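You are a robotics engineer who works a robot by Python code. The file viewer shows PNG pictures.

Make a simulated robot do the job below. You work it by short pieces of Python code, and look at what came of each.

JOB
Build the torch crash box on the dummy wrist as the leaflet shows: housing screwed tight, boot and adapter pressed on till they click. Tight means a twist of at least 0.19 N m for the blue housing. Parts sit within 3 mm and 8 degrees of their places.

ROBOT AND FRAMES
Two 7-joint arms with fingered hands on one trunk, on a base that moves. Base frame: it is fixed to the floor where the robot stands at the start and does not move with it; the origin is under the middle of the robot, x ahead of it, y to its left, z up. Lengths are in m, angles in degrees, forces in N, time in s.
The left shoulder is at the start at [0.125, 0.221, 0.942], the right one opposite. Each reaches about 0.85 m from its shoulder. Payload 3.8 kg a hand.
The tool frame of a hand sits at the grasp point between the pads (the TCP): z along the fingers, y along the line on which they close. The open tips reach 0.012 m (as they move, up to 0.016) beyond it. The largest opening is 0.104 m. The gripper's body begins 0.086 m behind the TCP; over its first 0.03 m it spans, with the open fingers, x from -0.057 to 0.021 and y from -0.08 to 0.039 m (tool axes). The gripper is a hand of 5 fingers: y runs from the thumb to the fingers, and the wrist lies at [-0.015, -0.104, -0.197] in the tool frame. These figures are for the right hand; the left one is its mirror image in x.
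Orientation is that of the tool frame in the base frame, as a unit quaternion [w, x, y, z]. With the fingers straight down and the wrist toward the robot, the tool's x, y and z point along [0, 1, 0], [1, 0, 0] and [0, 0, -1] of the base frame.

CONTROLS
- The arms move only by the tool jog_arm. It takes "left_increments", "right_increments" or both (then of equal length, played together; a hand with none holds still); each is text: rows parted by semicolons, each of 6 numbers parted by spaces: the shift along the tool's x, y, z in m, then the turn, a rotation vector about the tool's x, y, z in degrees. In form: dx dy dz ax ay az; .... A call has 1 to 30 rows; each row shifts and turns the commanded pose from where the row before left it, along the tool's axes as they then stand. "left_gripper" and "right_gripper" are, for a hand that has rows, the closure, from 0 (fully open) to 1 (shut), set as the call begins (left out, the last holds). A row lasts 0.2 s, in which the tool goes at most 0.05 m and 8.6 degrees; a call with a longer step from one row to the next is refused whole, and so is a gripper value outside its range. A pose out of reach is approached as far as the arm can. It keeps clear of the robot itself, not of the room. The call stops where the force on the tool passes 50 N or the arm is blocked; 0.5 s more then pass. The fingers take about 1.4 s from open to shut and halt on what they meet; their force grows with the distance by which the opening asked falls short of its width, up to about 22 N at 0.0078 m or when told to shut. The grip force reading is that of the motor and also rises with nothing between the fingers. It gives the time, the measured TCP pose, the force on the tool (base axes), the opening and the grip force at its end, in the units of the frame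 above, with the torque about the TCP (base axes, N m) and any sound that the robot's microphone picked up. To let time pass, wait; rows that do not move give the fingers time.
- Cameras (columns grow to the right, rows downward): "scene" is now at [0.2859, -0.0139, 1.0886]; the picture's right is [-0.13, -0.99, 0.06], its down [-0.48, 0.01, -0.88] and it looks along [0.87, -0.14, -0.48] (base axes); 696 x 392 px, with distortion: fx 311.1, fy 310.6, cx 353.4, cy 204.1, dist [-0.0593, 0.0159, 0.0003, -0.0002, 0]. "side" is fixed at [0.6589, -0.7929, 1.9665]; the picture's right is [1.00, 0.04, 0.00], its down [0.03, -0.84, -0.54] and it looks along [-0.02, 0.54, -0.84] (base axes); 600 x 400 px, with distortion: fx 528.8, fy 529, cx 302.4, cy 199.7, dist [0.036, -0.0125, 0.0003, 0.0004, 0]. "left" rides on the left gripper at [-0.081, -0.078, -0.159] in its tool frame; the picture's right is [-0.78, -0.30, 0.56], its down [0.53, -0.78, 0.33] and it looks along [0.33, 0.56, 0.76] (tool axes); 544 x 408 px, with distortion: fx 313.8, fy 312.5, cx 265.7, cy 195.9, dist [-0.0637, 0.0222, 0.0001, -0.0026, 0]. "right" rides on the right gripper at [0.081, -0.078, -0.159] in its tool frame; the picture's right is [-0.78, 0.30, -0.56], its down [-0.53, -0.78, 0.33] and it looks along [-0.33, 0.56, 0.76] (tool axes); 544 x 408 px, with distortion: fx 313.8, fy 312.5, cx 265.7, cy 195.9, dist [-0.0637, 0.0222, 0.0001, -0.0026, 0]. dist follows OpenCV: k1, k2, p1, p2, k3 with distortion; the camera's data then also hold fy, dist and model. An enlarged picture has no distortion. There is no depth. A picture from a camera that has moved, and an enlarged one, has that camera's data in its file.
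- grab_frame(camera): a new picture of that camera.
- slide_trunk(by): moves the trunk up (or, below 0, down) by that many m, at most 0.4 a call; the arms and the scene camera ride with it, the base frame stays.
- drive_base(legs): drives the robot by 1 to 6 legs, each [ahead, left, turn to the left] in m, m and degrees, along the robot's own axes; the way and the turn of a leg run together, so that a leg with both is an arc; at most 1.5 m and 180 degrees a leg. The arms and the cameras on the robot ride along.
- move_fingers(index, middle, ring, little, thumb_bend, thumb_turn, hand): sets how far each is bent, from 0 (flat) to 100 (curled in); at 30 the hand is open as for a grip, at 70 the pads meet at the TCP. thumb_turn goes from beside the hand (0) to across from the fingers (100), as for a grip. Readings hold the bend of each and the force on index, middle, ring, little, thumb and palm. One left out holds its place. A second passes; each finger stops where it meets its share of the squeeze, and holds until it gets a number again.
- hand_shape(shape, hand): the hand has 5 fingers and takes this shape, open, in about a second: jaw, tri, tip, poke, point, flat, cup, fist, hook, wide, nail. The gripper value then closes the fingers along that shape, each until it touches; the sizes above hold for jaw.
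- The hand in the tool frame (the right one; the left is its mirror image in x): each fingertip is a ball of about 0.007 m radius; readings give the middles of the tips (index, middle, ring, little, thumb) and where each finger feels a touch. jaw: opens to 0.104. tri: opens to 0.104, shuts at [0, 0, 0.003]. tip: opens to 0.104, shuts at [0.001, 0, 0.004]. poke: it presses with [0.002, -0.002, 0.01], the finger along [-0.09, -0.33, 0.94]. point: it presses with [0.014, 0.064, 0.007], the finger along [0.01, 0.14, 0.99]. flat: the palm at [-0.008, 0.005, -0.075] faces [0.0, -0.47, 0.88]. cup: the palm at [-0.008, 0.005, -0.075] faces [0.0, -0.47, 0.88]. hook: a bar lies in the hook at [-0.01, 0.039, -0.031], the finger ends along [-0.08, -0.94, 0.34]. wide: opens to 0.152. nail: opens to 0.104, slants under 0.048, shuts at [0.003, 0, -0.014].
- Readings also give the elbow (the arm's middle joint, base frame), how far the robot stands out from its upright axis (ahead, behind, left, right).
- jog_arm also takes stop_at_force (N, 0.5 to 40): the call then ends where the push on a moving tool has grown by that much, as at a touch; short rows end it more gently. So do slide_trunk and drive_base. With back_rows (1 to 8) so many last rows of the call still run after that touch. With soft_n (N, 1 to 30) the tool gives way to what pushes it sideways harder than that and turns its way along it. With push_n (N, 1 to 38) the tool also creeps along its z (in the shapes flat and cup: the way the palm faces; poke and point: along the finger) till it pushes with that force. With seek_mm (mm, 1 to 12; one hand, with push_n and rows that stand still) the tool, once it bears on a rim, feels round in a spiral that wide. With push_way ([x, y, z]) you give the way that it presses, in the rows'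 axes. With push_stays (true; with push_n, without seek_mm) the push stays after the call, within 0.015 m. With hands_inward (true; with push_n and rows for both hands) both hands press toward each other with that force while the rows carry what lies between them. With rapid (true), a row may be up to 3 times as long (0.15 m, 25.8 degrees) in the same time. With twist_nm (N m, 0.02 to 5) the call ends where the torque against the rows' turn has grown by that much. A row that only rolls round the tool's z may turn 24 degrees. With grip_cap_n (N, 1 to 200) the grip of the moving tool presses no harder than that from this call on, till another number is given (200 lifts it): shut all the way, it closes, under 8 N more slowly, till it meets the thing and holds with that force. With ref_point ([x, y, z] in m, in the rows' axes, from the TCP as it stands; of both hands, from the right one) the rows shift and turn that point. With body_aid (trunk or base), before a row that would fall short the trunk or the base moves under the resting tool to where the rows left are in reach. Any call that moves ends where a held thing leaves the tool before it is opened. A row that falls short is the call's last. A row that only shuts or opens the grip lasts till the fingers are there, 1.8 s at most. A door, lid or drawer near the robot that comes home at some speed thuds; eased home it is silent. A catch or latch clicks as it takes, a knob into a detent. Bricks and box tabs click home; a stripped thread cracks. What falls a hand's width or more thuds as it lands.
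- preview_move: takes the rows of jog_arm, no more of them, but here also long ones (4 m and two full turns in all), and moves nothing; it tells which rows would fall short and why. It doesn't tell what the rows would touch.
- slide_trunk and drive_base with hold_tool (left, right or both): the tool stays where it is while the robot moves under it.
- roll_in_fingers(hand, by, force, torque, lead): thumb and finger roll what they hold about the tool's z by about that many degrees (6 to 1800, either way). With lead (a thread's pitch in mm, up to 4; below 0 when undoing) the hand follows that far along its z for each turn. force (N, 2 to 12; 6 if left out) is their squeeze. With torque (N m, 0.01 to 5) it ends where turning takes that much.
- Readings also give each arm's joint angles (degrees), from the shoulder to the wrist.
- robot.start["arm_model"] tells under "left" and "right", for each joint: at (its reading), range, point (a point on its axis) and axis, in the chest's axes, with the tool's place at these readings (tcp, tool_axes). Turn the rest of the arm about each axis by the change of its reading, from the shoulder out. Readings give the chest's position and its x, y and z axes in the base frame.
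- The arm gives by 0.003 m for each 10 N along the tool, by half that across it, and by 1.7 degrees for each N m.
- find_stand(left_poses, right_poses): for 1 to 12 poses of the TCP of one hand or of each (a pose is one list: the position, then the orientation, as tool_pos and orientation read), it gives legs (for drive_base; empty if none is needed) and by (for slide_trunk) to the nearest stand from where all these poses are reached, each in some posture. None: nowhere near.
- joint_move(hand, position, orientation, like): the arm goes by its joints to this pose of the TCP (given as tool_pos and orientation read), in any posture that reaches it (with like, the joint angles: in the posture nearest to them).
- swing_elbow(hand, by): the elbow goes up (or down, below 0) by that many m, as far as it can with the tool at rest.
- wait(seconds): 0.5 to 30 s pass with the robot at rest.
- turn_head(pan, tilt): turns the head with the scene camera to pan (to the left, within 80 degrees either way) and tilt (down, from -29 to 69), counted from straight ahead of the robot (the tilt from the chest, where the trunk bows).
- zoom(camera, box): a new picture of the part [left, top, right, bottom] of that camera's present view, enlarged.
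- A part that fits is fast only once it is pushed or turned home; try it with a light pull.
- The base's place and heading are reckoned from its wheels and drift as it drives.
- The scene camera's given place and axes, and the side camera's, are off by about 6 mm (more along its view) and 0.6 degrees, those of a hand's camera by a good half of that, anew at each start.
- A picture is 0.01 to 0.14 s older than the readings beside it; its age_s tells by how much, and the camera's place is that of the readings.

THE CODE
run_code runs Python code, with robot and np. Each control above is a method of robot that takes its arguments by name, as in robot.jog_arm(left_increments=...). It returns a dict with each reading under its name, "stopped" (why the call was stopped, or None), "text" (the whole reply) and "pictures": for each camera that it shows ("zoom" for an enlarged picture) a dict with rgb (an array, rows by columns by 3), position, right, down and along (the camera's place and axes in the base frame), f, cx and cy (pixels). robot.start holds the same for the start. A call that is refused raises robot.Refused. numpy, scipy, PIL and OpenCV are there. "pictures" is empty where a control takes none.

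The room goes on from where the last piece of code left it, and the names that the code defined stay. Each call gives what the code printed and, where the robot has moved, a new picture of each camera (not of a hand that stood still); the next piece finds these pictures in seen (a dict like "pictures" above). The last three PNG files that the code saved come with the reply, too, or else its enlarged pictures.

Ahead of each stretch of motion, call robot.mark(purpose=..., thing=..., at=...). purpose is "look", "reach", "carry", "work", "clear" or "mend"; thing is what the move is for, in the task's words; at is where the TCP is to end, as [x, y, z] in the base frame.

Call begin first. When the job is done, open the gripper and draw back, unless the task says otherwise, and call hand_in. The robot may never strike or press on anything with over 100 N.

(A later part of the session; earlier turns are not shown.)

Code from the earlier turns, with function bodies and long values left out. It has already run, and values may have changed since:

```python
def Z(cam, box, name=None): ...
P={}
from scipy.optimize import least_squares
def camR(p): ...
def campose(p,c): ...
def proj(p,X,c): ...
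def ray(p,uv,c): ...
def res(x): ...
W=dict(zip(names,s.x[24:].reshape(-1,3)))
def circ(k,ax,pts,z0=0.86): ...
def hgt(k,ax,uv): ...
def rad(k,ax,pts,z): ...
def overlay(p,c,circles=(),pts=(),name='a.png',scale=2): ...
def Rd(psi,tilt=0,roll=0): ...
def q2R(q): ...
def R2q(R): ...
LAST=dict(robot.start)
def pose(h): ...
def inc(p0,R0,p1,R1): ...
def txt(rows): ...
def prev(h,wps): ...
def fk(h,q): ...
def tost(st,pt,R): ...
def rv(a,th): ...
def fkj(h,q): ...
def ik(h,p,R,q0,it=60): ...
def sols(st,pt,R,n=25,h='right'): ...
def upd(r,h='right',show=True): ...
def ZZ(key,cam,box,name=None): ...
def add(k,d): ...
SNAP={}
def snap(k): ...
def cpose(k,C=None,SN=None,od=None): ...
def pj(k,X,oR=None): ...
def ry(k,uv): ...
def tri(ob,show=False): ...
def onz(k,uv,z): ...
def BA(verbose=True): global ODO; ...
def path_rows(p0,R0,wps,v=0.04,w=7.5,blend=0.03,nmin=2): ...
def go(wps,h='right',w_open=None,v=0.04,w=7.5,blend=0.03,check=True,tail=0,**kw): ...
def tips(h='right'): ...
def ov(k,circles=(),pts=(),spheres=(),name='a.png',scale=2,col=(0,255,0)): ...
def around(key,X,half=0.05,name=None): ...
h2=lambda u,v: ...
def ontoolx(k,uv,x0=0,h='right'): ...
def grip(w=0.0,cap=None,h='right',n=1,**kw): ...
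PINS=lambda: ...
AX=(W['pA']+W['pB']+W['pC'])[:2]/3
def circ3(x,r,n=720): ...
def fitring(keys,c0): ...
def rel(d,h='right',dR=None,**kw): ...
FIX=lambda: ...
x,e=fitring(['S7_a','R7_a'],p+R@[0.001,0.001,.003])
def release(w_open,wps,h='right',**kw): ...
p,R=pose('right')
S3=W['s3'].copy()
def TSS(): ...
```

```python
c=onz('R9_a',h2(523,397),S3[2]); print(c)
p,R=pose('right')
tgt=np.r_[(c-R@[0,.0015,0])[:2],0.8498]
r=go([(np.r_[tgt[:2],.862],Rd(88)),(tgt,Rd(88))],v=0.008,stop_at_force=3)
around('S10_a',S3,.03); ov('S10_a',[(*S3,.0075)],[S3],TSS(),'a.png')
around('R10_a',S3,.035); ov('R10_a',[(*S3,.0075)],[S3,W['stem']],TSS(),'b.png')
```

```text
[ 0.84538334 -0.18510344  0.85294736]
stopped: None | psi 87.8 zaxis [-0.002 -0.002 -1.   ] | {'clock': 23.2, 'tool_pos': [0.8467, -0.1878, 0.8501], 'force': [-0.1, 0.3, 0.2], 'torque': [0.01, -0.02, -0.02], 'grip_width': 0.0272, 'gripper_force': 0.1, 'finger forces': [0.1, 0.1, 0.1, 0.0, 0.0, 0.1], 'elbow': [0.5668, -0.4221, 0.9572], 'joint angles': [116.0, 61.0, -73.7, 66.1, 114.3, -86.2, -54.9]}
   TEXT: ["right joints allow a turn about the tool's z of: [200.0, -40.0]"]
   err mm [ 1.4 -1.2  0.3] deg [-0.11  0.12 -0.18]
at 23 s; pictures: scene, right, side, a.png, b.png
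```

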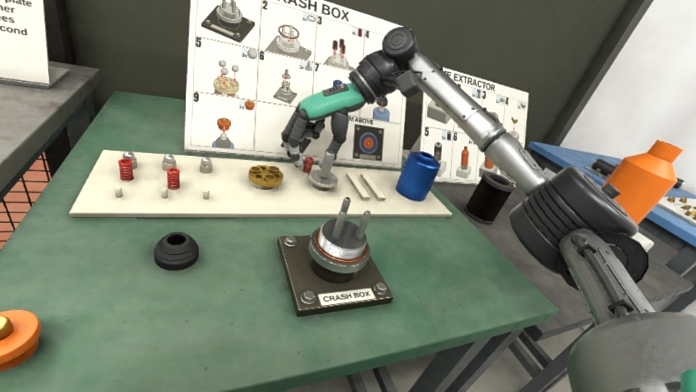

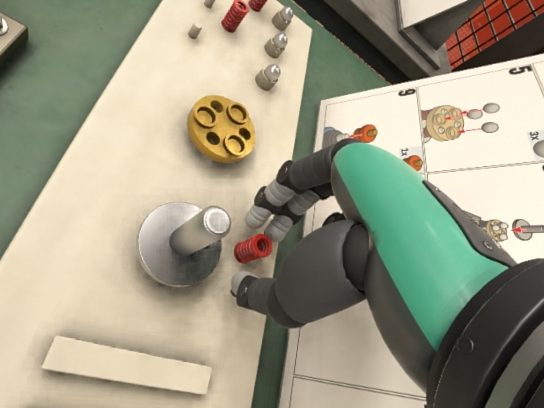

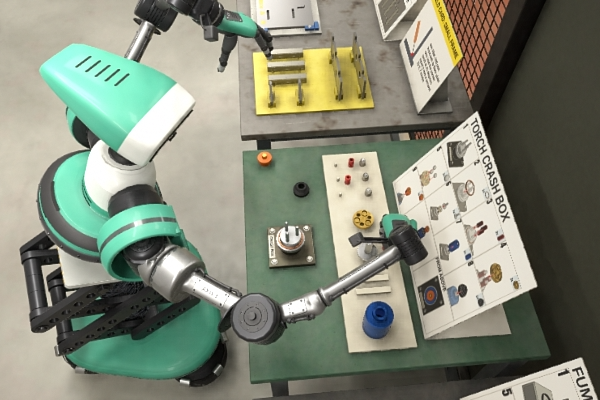

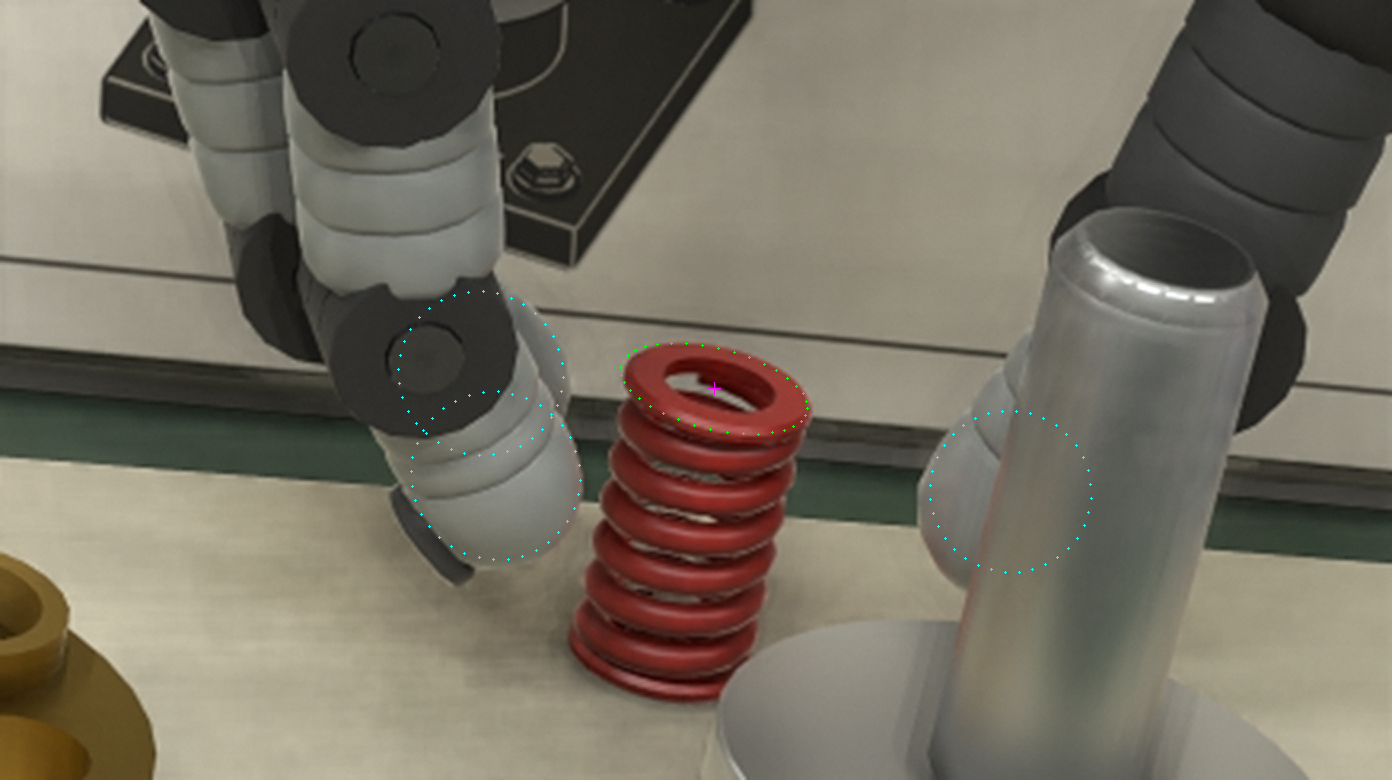

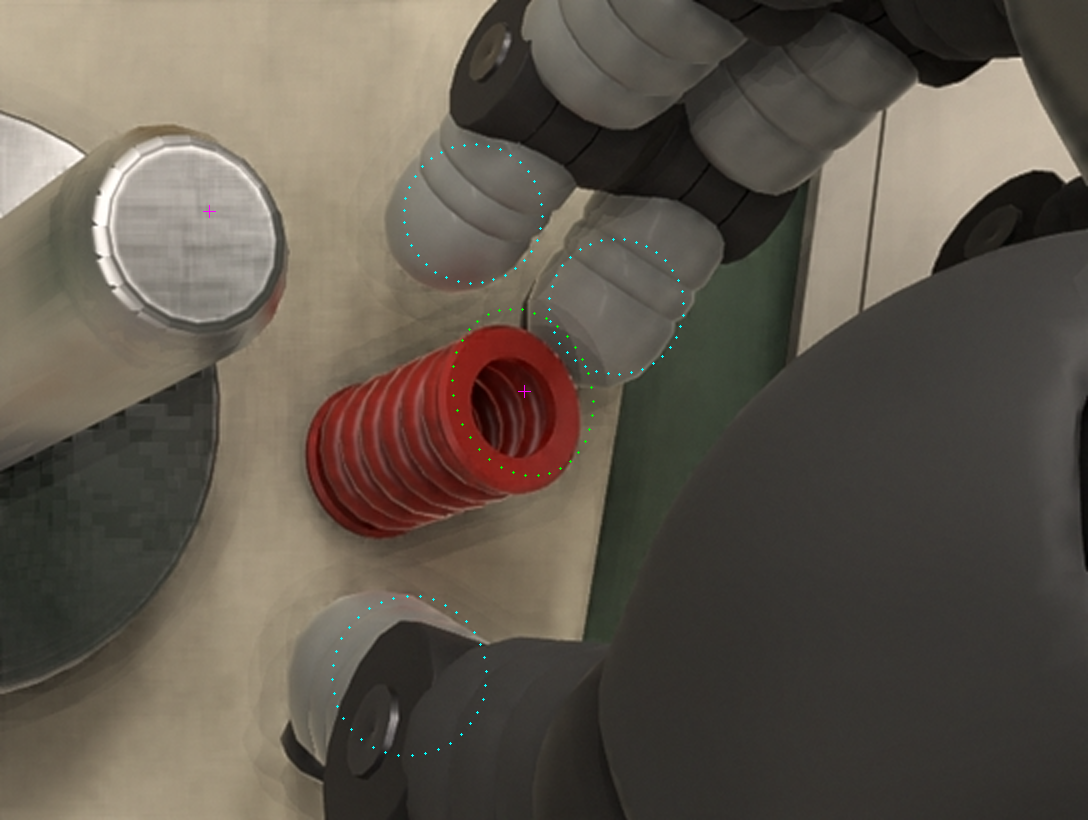

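```python
p,R=pose('right'); g=P['R10_a']; print(R.T@(g['position']-p), R.T@camR(g))
r=grip(0.0,cap=4)
print(LAST['right_fingertips'])
around('S11_a',S3,.03); ov('S11_a',[(*S3,.0075)],[S3],TSS(),'a.png')
around('R11_a',S3,.035); ov('R11_a',[(*S3,.0075)],[S3,W['stem']],TSS(),'b.png')
p,R=pose('right'); g=P['R11_a']; print(R.T@(g['position']-p), R.T@camR(g))
```

```text
[ 0.0822595  -0.07959371 -0.15867715] [[-0.77587011 -0.53539143 -0.3337388 ]
 [ 0.29701213 -0.77667843  0.55547674]
 [-0.55660522  0.33185333  0.76161933]]
stopped: None | psi 87.8 zaxis [-0.002 -0.002 -1.   ] | {'clock': 24.5, 'tool_pos': [0.8462, -0.188, 0.8488], 'force': [0.9, -0.3, -0.2], 'torque': [0.04, -0.02, -0.02], 'grip_width': 0.0083, 'gripper_force': 2.6, 'finger forces': [2.0, 1.8, 0.1, 0.1, 3.0, 0.1], 'elbow': [0.5668, -0.4221, 0.9572], 'joint angles': [116.0, 61.1, -73.7, 66.1, 114.4, -86.2, -55.0]}
   TEXT: ["right joints allow a turn about the tool's z of: [200.0, -40.0]"]
[[0.0091, 0.0126, 0.0039], [-0.0091, 0.0111, 0.0043], [-0.0251, -0.007, -0.0568], [-0.0359, -0.0085, -0.0634], [0.001, -0.0102, 0.002]]
[ 0.08093627 -0.08014247 -0.15797862] [[-0.77552262 -0.5359925  -0.33358165]
 [ 0.29706176 -0.7760519   0.55632523]
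 [-0.55706282  0.33234845  0.76106867]]
at 24 s; pictures: scene, right, side, a.png, b.png
```

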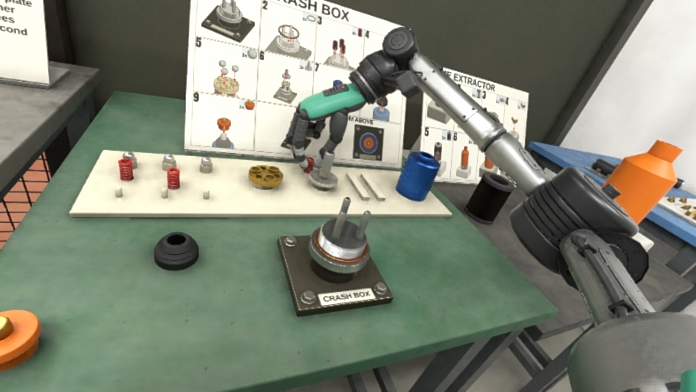

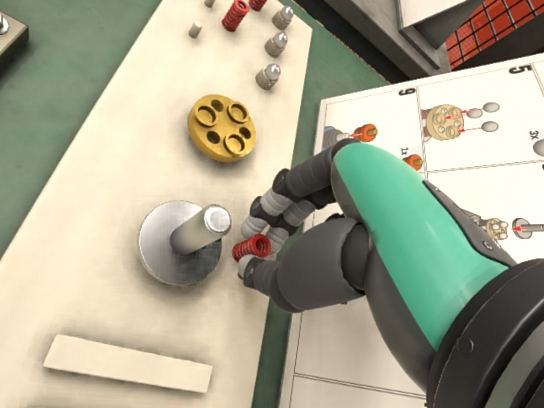

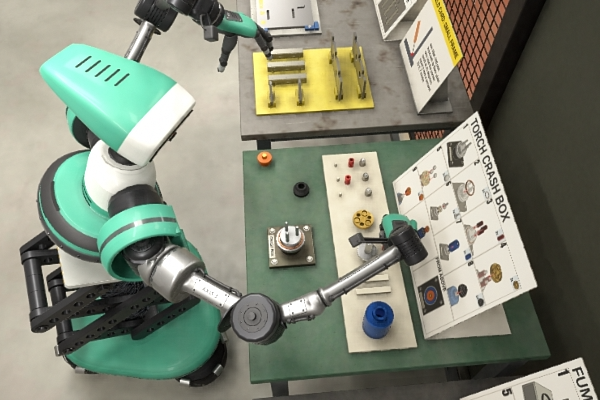

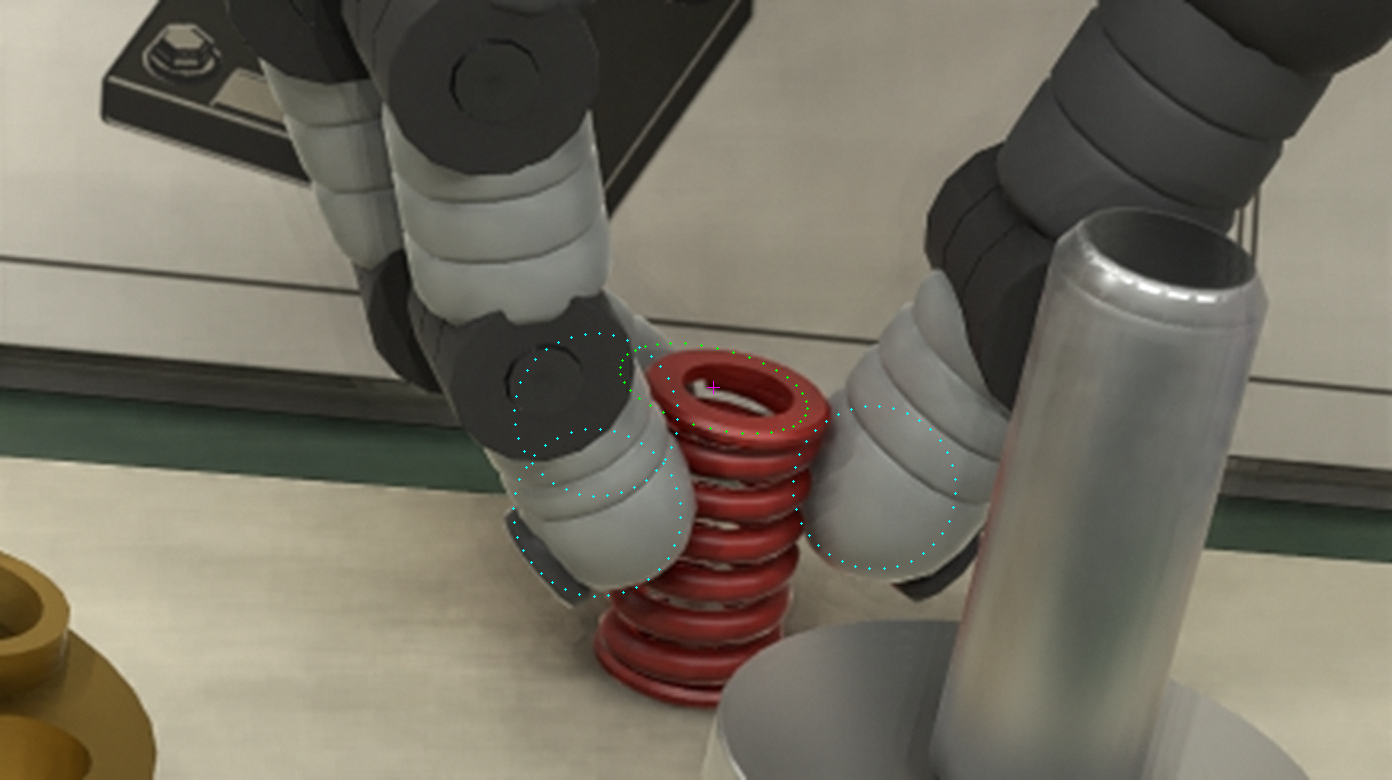

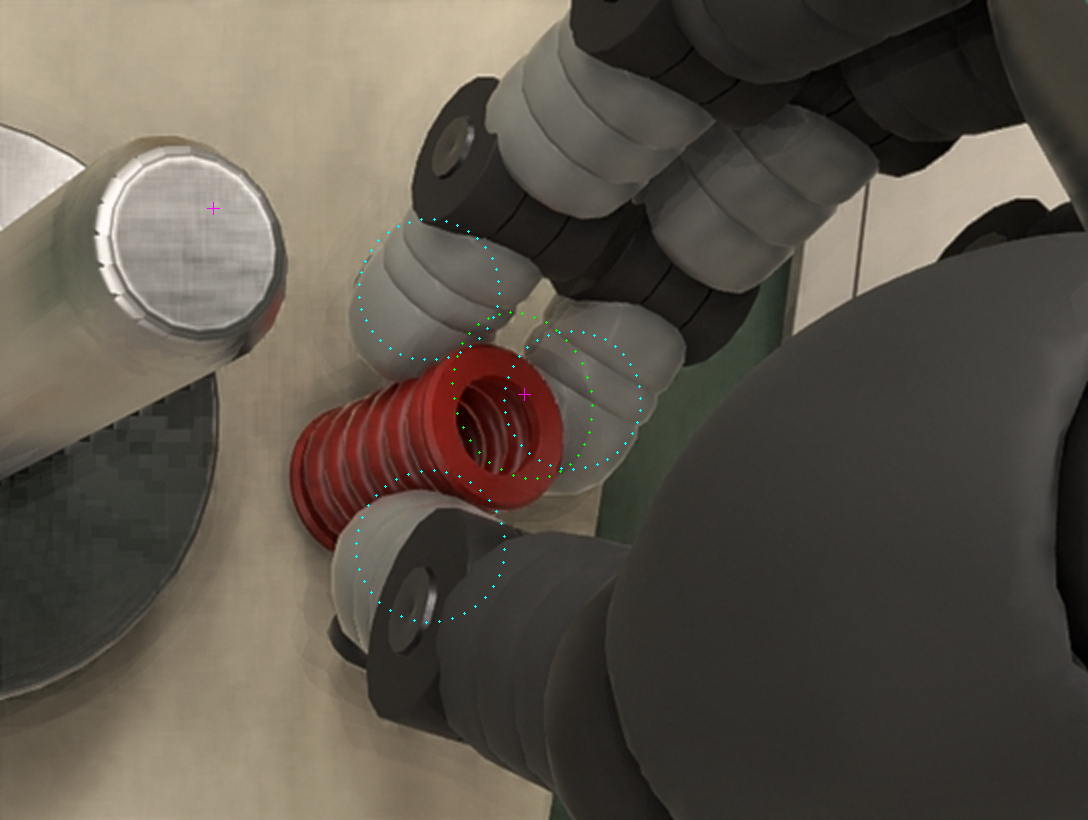

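```python
p,R=pose('right'); PN=W['pC']
robot.mark(purpose='carry',thing='first red spring onto its pin',at=[PN[0],PN[1],0.922])
off=Rd(80)@[0,.0015,0]; t=PN[:2]-off[:2]
r=go([(p+[0,0,0.075],R),(np.array([.77,-.186,.96]),Rd(85)),(np.r_[t,0.962],Rd(80)),(np.r_[t,0.9425],Rd(80))],v=0.03,blend=.025)
p,R=pose('right'); cs=p+R@[0,.0015,-.003]; cb=p+R@[0,.0015,.0215]
around('S12_a',PN+[0,0,.005],.035); ov('S12_a',[(*cs,.0075),(*cb,.0075)],PINS(),TSS(),'a.png')
around('R12_a',PN+[-.008,0,.005],.04); ov('R12_a',[(*cs,.0075),(*cb,.0075)],PINS(),TSS(),'b.png')
```

```text
stopped: None | psi 80.5 zaxis [ 0.004  0.004 -1.   ] | {'clock': 27.5, 'tool_pos': [0.631, -0.1899, 0.9425], 'force': [0.1, 0.1, 0.2], 'torque': [0.01, 0.01, -0.01], 'grip_width': 0.0074, 'gripper_force': 2.9, 'finger forces': [1.5, 1.6, 0.0, 0.0, 2.4, 0.0], 'elbow': [0.4658, -0.521, 0.9605], 'joint angles': [122.5, 88.4, -62.6, 118.5, 121.0, -85.4, -17.3]}
   TEXT: ["right joints allow a turn about the tool's z of: [90.0, -70.0]"]
   err mm [-1.9 -3.9  0. ] deg [ 0.21 -0.25  0.48]
at 28 s; pictures: scene, right, side, a.png, b.png
```

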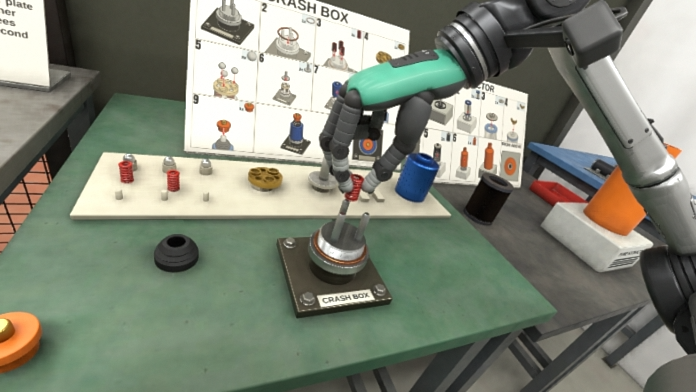

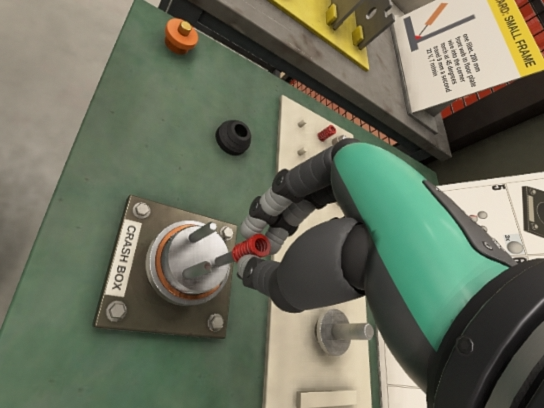

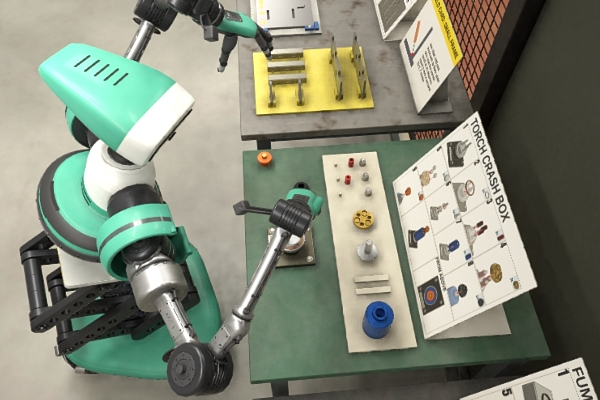

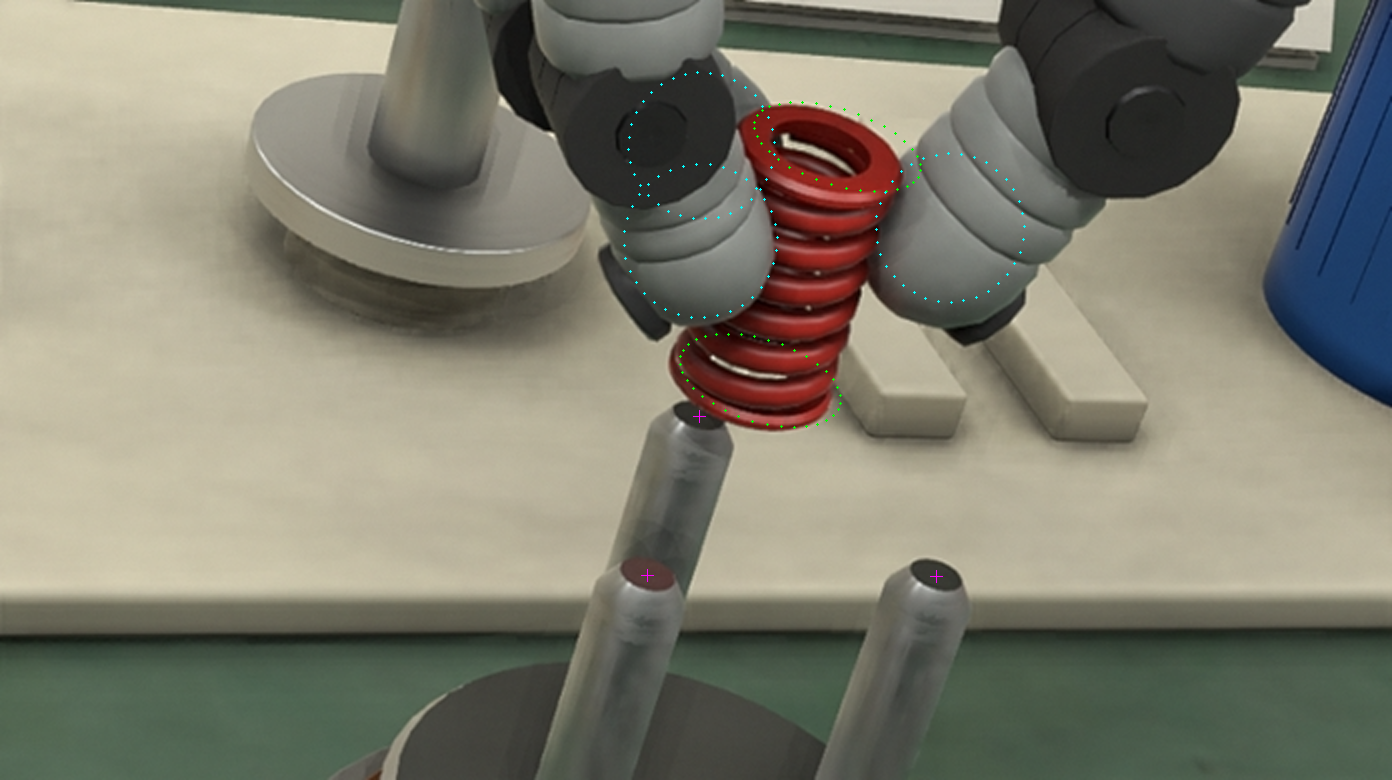

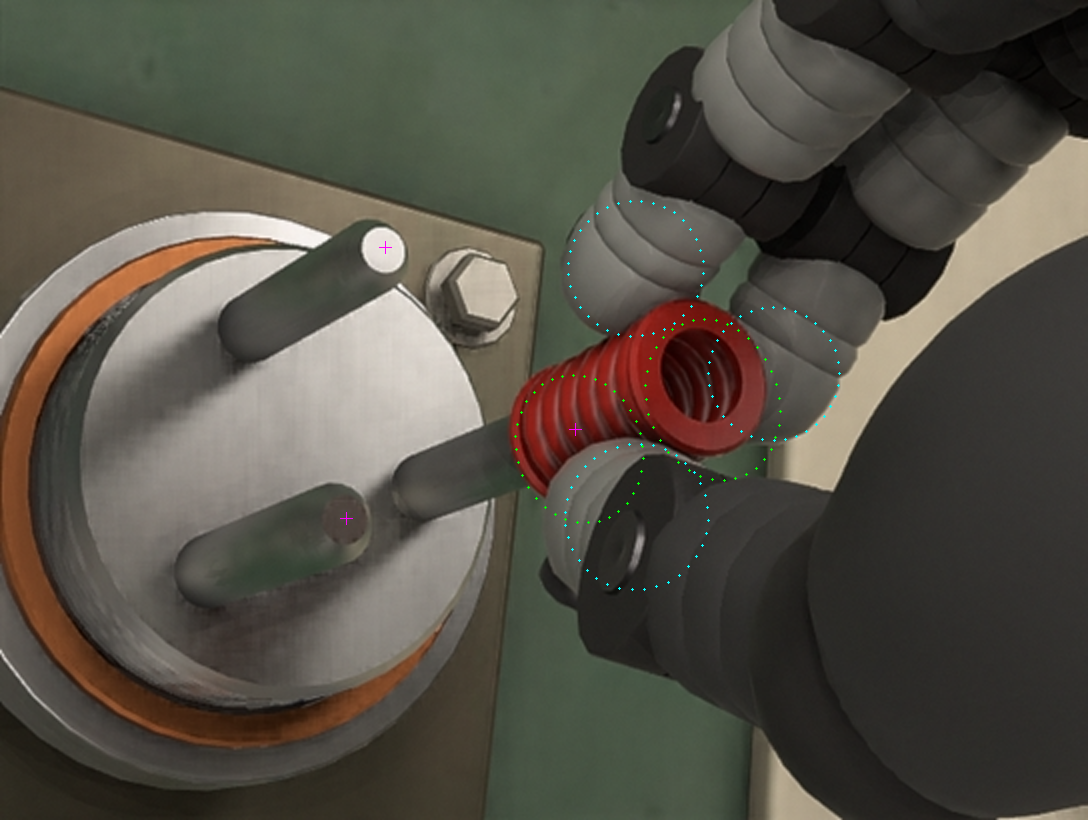

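```python
def reg(k,d,sg=.001):
    s_=snap(k)
    def f(x):
        SN={s_:np.r_[x,0,0,0]}; oR=cpose(k,None,SN)
        return np.r_[np.concatenate([(pj(k,W[n],oR)-uv)/0.7 for n,uv in d.items()]),x/sg]
    s=least_squares(f,np.zeros(3),x_scale=.001); SNAP[s_]=np.r_[s.x,0,0,0]; print('reg',k,np.round(s.x*1000,1),np.round(s.fun[:-3]*.7,1))
def cdist(k,uv,c,n,r):
    o,d=ry(k,uv); X=o+d*np.dot(c-o,n)/np.dot(d,n); return np.linalg.norm(X-c)-r
def fitspring(top,bot,L=.0242):
    ct=tri(top,True)
    def ax(x): n=np.array([x[0],x[1],1.]); return n/np.linalg.norm(n)
    f=lambda x:[cdist(k,uv,ct-L*ax(x),ax(x),.0076)*1000 for k,l in bot.items() for uv in l]
    s=least_squares(f,[0.,0.]); n=ax(s.x); cb=ct-.025*n
    print('top',np.round(ct,4),'bottom',np.round(cb,4),'lean deg',np.round(np.degrees(s.x),1),np.round(s.fun,2)); return ct,cb,n
reg('S12_a',{'pC':h2(699,415),'pA':h2(648,574),'pB':h2(937,574)},.0004)
reg('R12_a',{'pA':h2(383,249),'pB':h2(345,519),'FL':h2(485,290)})
ct,cb,n=fitspring({'S12_a':h2(821,152),'R12_a':h2(698,376)},{'S12_a':[h2(670,365),h2(700,406),h2(770,430),h2(828,405)],'R12_a':[h2(511,432),h2(520,388),h2(532,482)]})
print('to pin mm',np.round((PN-cb)*1000,1),np.round((PN-ct)*1000,1))
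```

```text
reg S12_a [-0.   0.1 -0. ] [ 0.3  0.  -0.3 -0.3 -0.   0.3]
reg R12_a [ 0.2 -0.2 -0.4] [ 0.3  0.1 -0.4  0.2  0.2 -0.6]
[ 0.6295 -0.1865  0.9454] {'S12_a': [0.4, 0.7], 'R12_a': [0.7, -0.4]}
top [ 0.6295 -0.1865  0.9454] bottom [ 0.6308 -0.187   0.9204] lean deg [-3.   1.1] [-0.28 -0.07  0.04 -0.1  -0.05  0.15 -0.18]
to pin mm [ 2.4  2.5 -5.1] [  3.7   2.  -30.1]
at 28 s; pictures: none, as the robot has not moved
```

```python
r=rel([[.0027,.0024,-.002],[.0027,.0024,-.021]],v=0.005,blend=.002,stop_at_force=2.5)
around('S13_a',PN+[0,0,.0],.035); ov('S13_a',[],PINS(),[],'a.png')
around('R13_a',PN+[-.008,0,.0],.04); ov('R13_a',[],PINS(),[],'b.png')
```

```text
stopped: None | psi 80.1 zaxis [ 0.006  0.003 -1.   ] | {'clock': 29.3, 'tool_pos': [0.6342, -0.1869, 0.9223], 'force': [0.3, -1.6, 0.8], 'torque': [0.02, -0.01, -0.04], 'grip_width': 0.0072, 'gripper_force': 3.4, 'finger forces': [1.4, 1.2, 0.0, 0.1, 3.3, 0.1], 'elbow': [0.4644, -0.5251, 0.9584], 'joint angles': [120.1, 89.7, -63.9, 120.3, 119.7, -82.1, -18.1]}
   TEXT: ["right joints allow a turn about the tool's z of: [90.0, -80.0]"]
   err mm [0.5 0.6 0.8] deg [-0.01 -0.11 -0.35]
at 29 s; pictures: scene, right, side, a.png, b.png
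```

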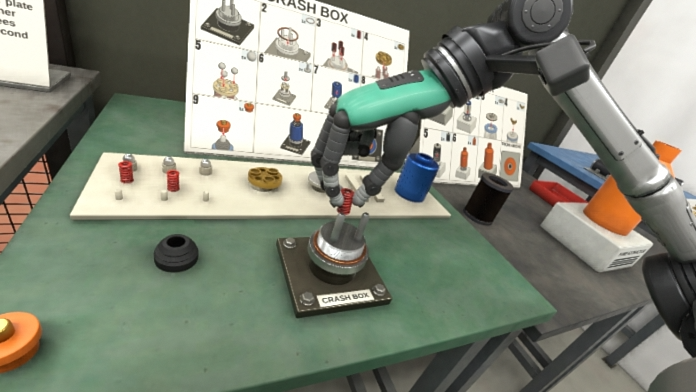

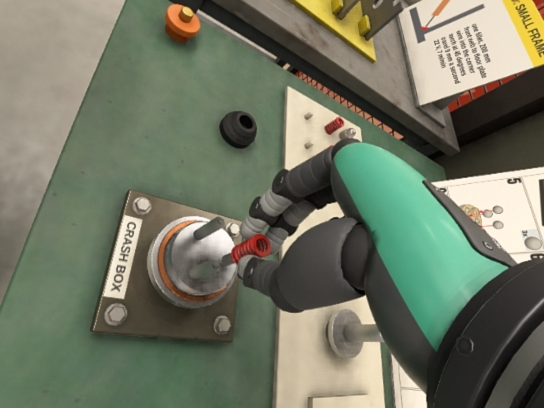

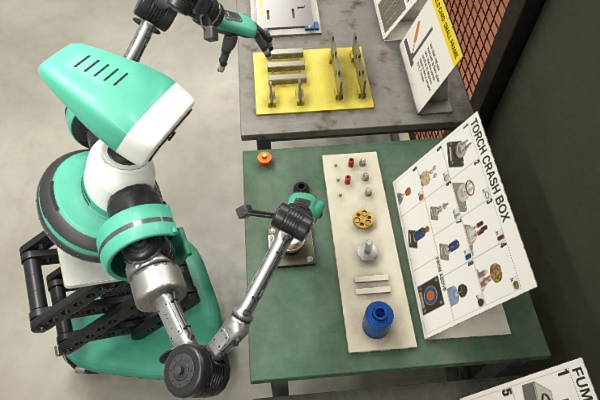

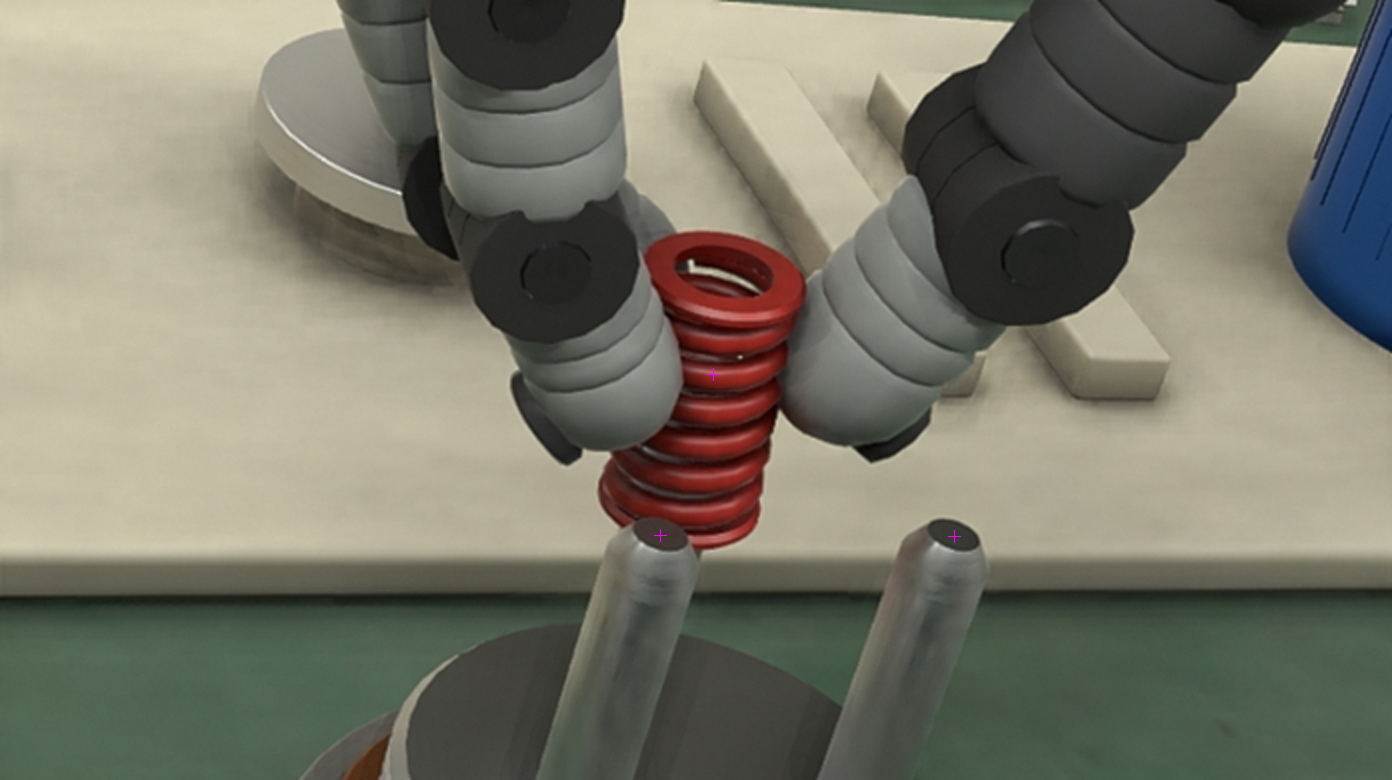

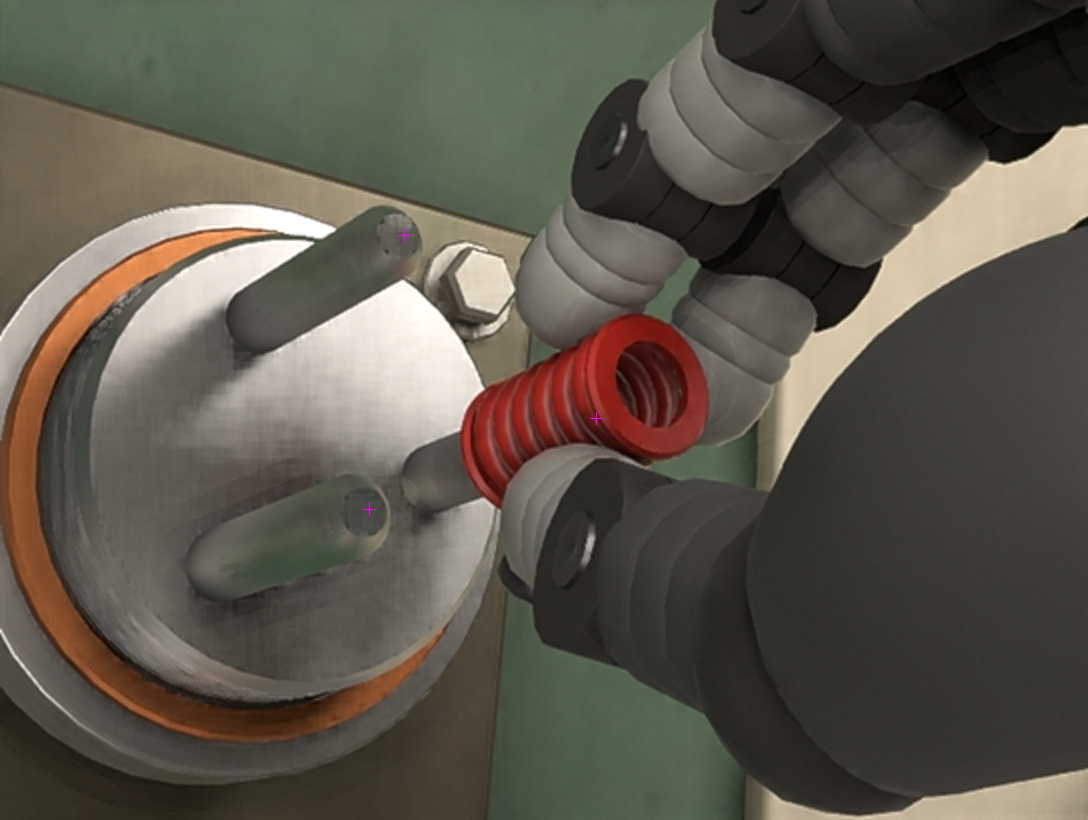

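```python
r=rel([[0,-.0005,-.017]],v=0.006,stop_at_force=3)
p,R=pose('right')
robot.mark(purpose='clear',thing='first red spring',at=[p[0],p[1],0.945])
r=release(0.026,[(np.r_[p[:2],0.942],R)],v=0.03)
around('S14_a',[*AX,.895],.04); ov('S14_a',[(*PN[:2],.9055,.0075)],PINS(),[],'a.png')
```

```text
stopped: None | psi 80.1 zaxis [ 0.006  0.003 -1.   ] | {'clock': 30.8, 'tool_pos': [0.6355, -0.1851, 0.905], 'force': [1.2, -2.5, 0.2], 'torque': [0.0, -0.02, -0.04], 'grip_width': 0.0072, 'gripper_force': 3.5, 'finger forces': [0.9, 1.6, 0.1, 0.0, 3.3, 0.0], 'elbow': [0.455, -0.528, 0.9574], 'joint angles': [118.4, 91.5, -64.9, 122.2, 119.0, -79.5, -19.2]}
   TEXT: ["right joints allow a turn about the tool's z of: [120.0, -80.0]"]
   err mm [ 1.3  2.3 -0.3] deg [0. 0. 0.]
stopped: None | psi 80.1 zaxis [ 0.006  0.003 -1.   ] | {'clock': 32.9, 'tool_pos': [0.635, -0.1866, 0.9435], 'force': [0.4, -0.6, 0.6], 'torque': [-0.03, 0.02, -0.02], 'grip_width': 0.0279, 'gripper_force': 0.1, 'finger forces': [0.0, 0.0, 0.1, 0.0, 0.0, 0.0], 'elbow': [0.4723, -0.5205, 0.9614], 'joint angles': [120.8, 87.4, -60.9, 117.8, 120.3, -85.5, -16.6]}
   TEXT: ["right joints allow a turn about the tool's z of: [90.0, -70.0]"]
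at 33 s; pictures: scene, right, side, a.png
```

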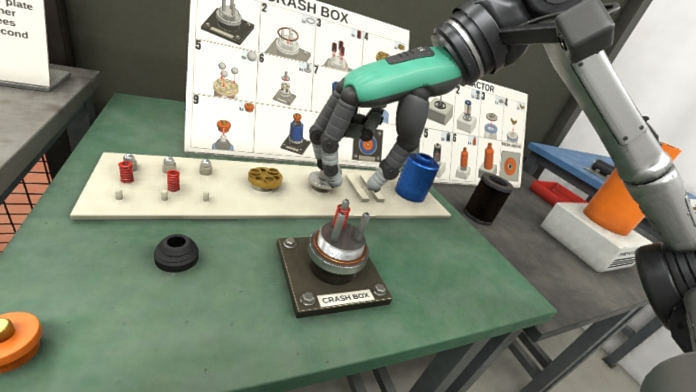

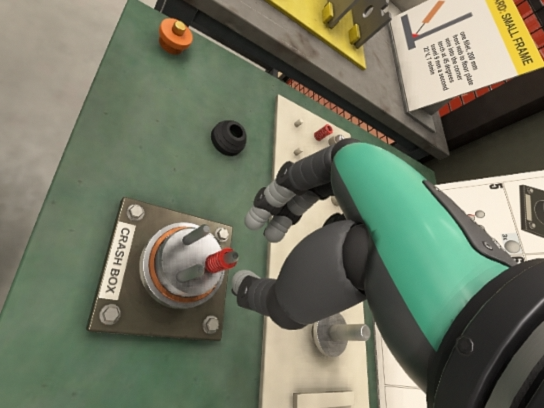

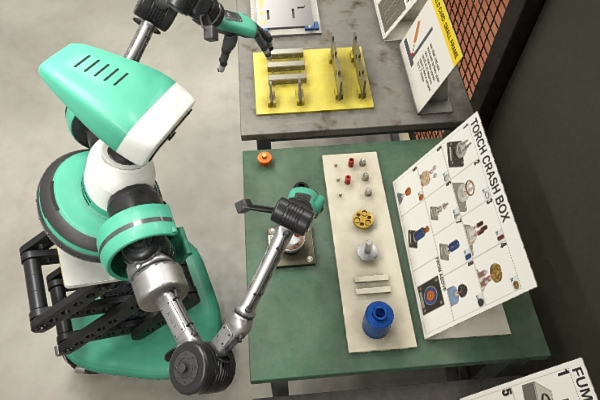

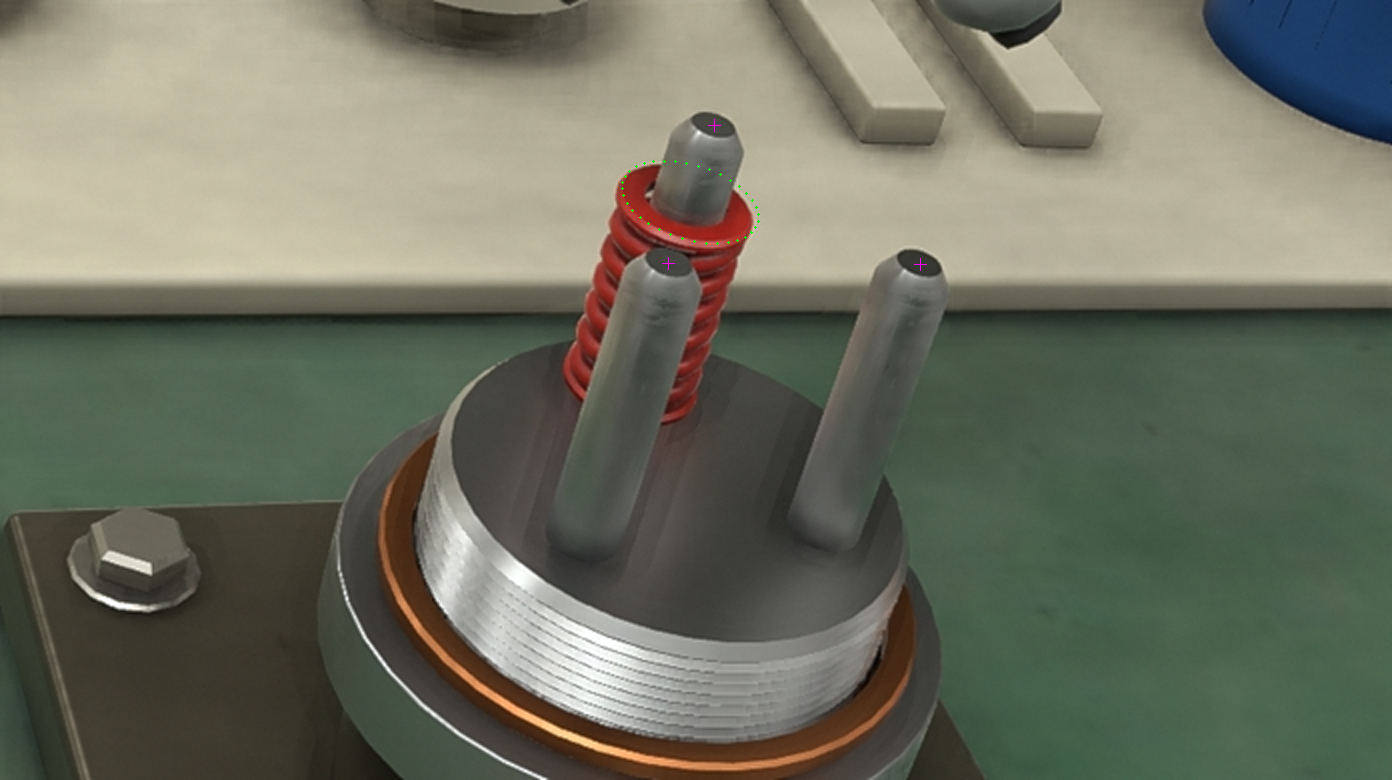

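```python
SP=W['s2'].copy()
robot.mark(purpose='reach',thing='second red spring',at=[SP[0],SP[1],0.85])
t=SP[:2]-(Rd(72)@[0,.0015,0])[:2]
r=go([(np.r_[t-[.015,.02],0.935],Rd(72)),(np.r_[t,0.90],Rd(72)),(np.r_[t,0.868],Rd(72))],v=0.035,blend=.025)
around('S15_a',SP+[0,0,0],.035); ov('S15_a',[(*SP,.0075)],[SP,W['b2'],W['b3']],TSS(),'a.png')
around('R15_a',SP,.05); ov('R15_a',[(*SP,.0075)],[SP,W['s1'],W['b2'],W['b3']],TSS(),'b.png')
```

```text
stopped: None | psi 72.4 zaxis [-0.002 -0.002 -1.   ] | {'clock': 35.4, 'tool_pos': [0.7539, 0.0045, 0.8657], 'force': [-1.1, 0.4, 0.2], 'torque': [-0.04, 0.01, 0.01], 'grip_width': 0.0279, 'gripper_force': 0.1, 'finger forces': [0.0, 0.1, 0.0, 0.0, 0.1, 0.1], 'elbow': [0.5901, -0.3777, 0.9667], 'joint angles': [119.0, 51.4, -76.8, 92.7, 97.5, -70.1, -5.2]}
   TEXT: ["right joints allow a turn about the tool's z of: [170.0, -80.0]"]
   err mm [-2.2 -0.7 -2.3] deg [-0.1   0.13  0.39]
at 35 s; pictures: scene, right, side, a.png, b.png
```

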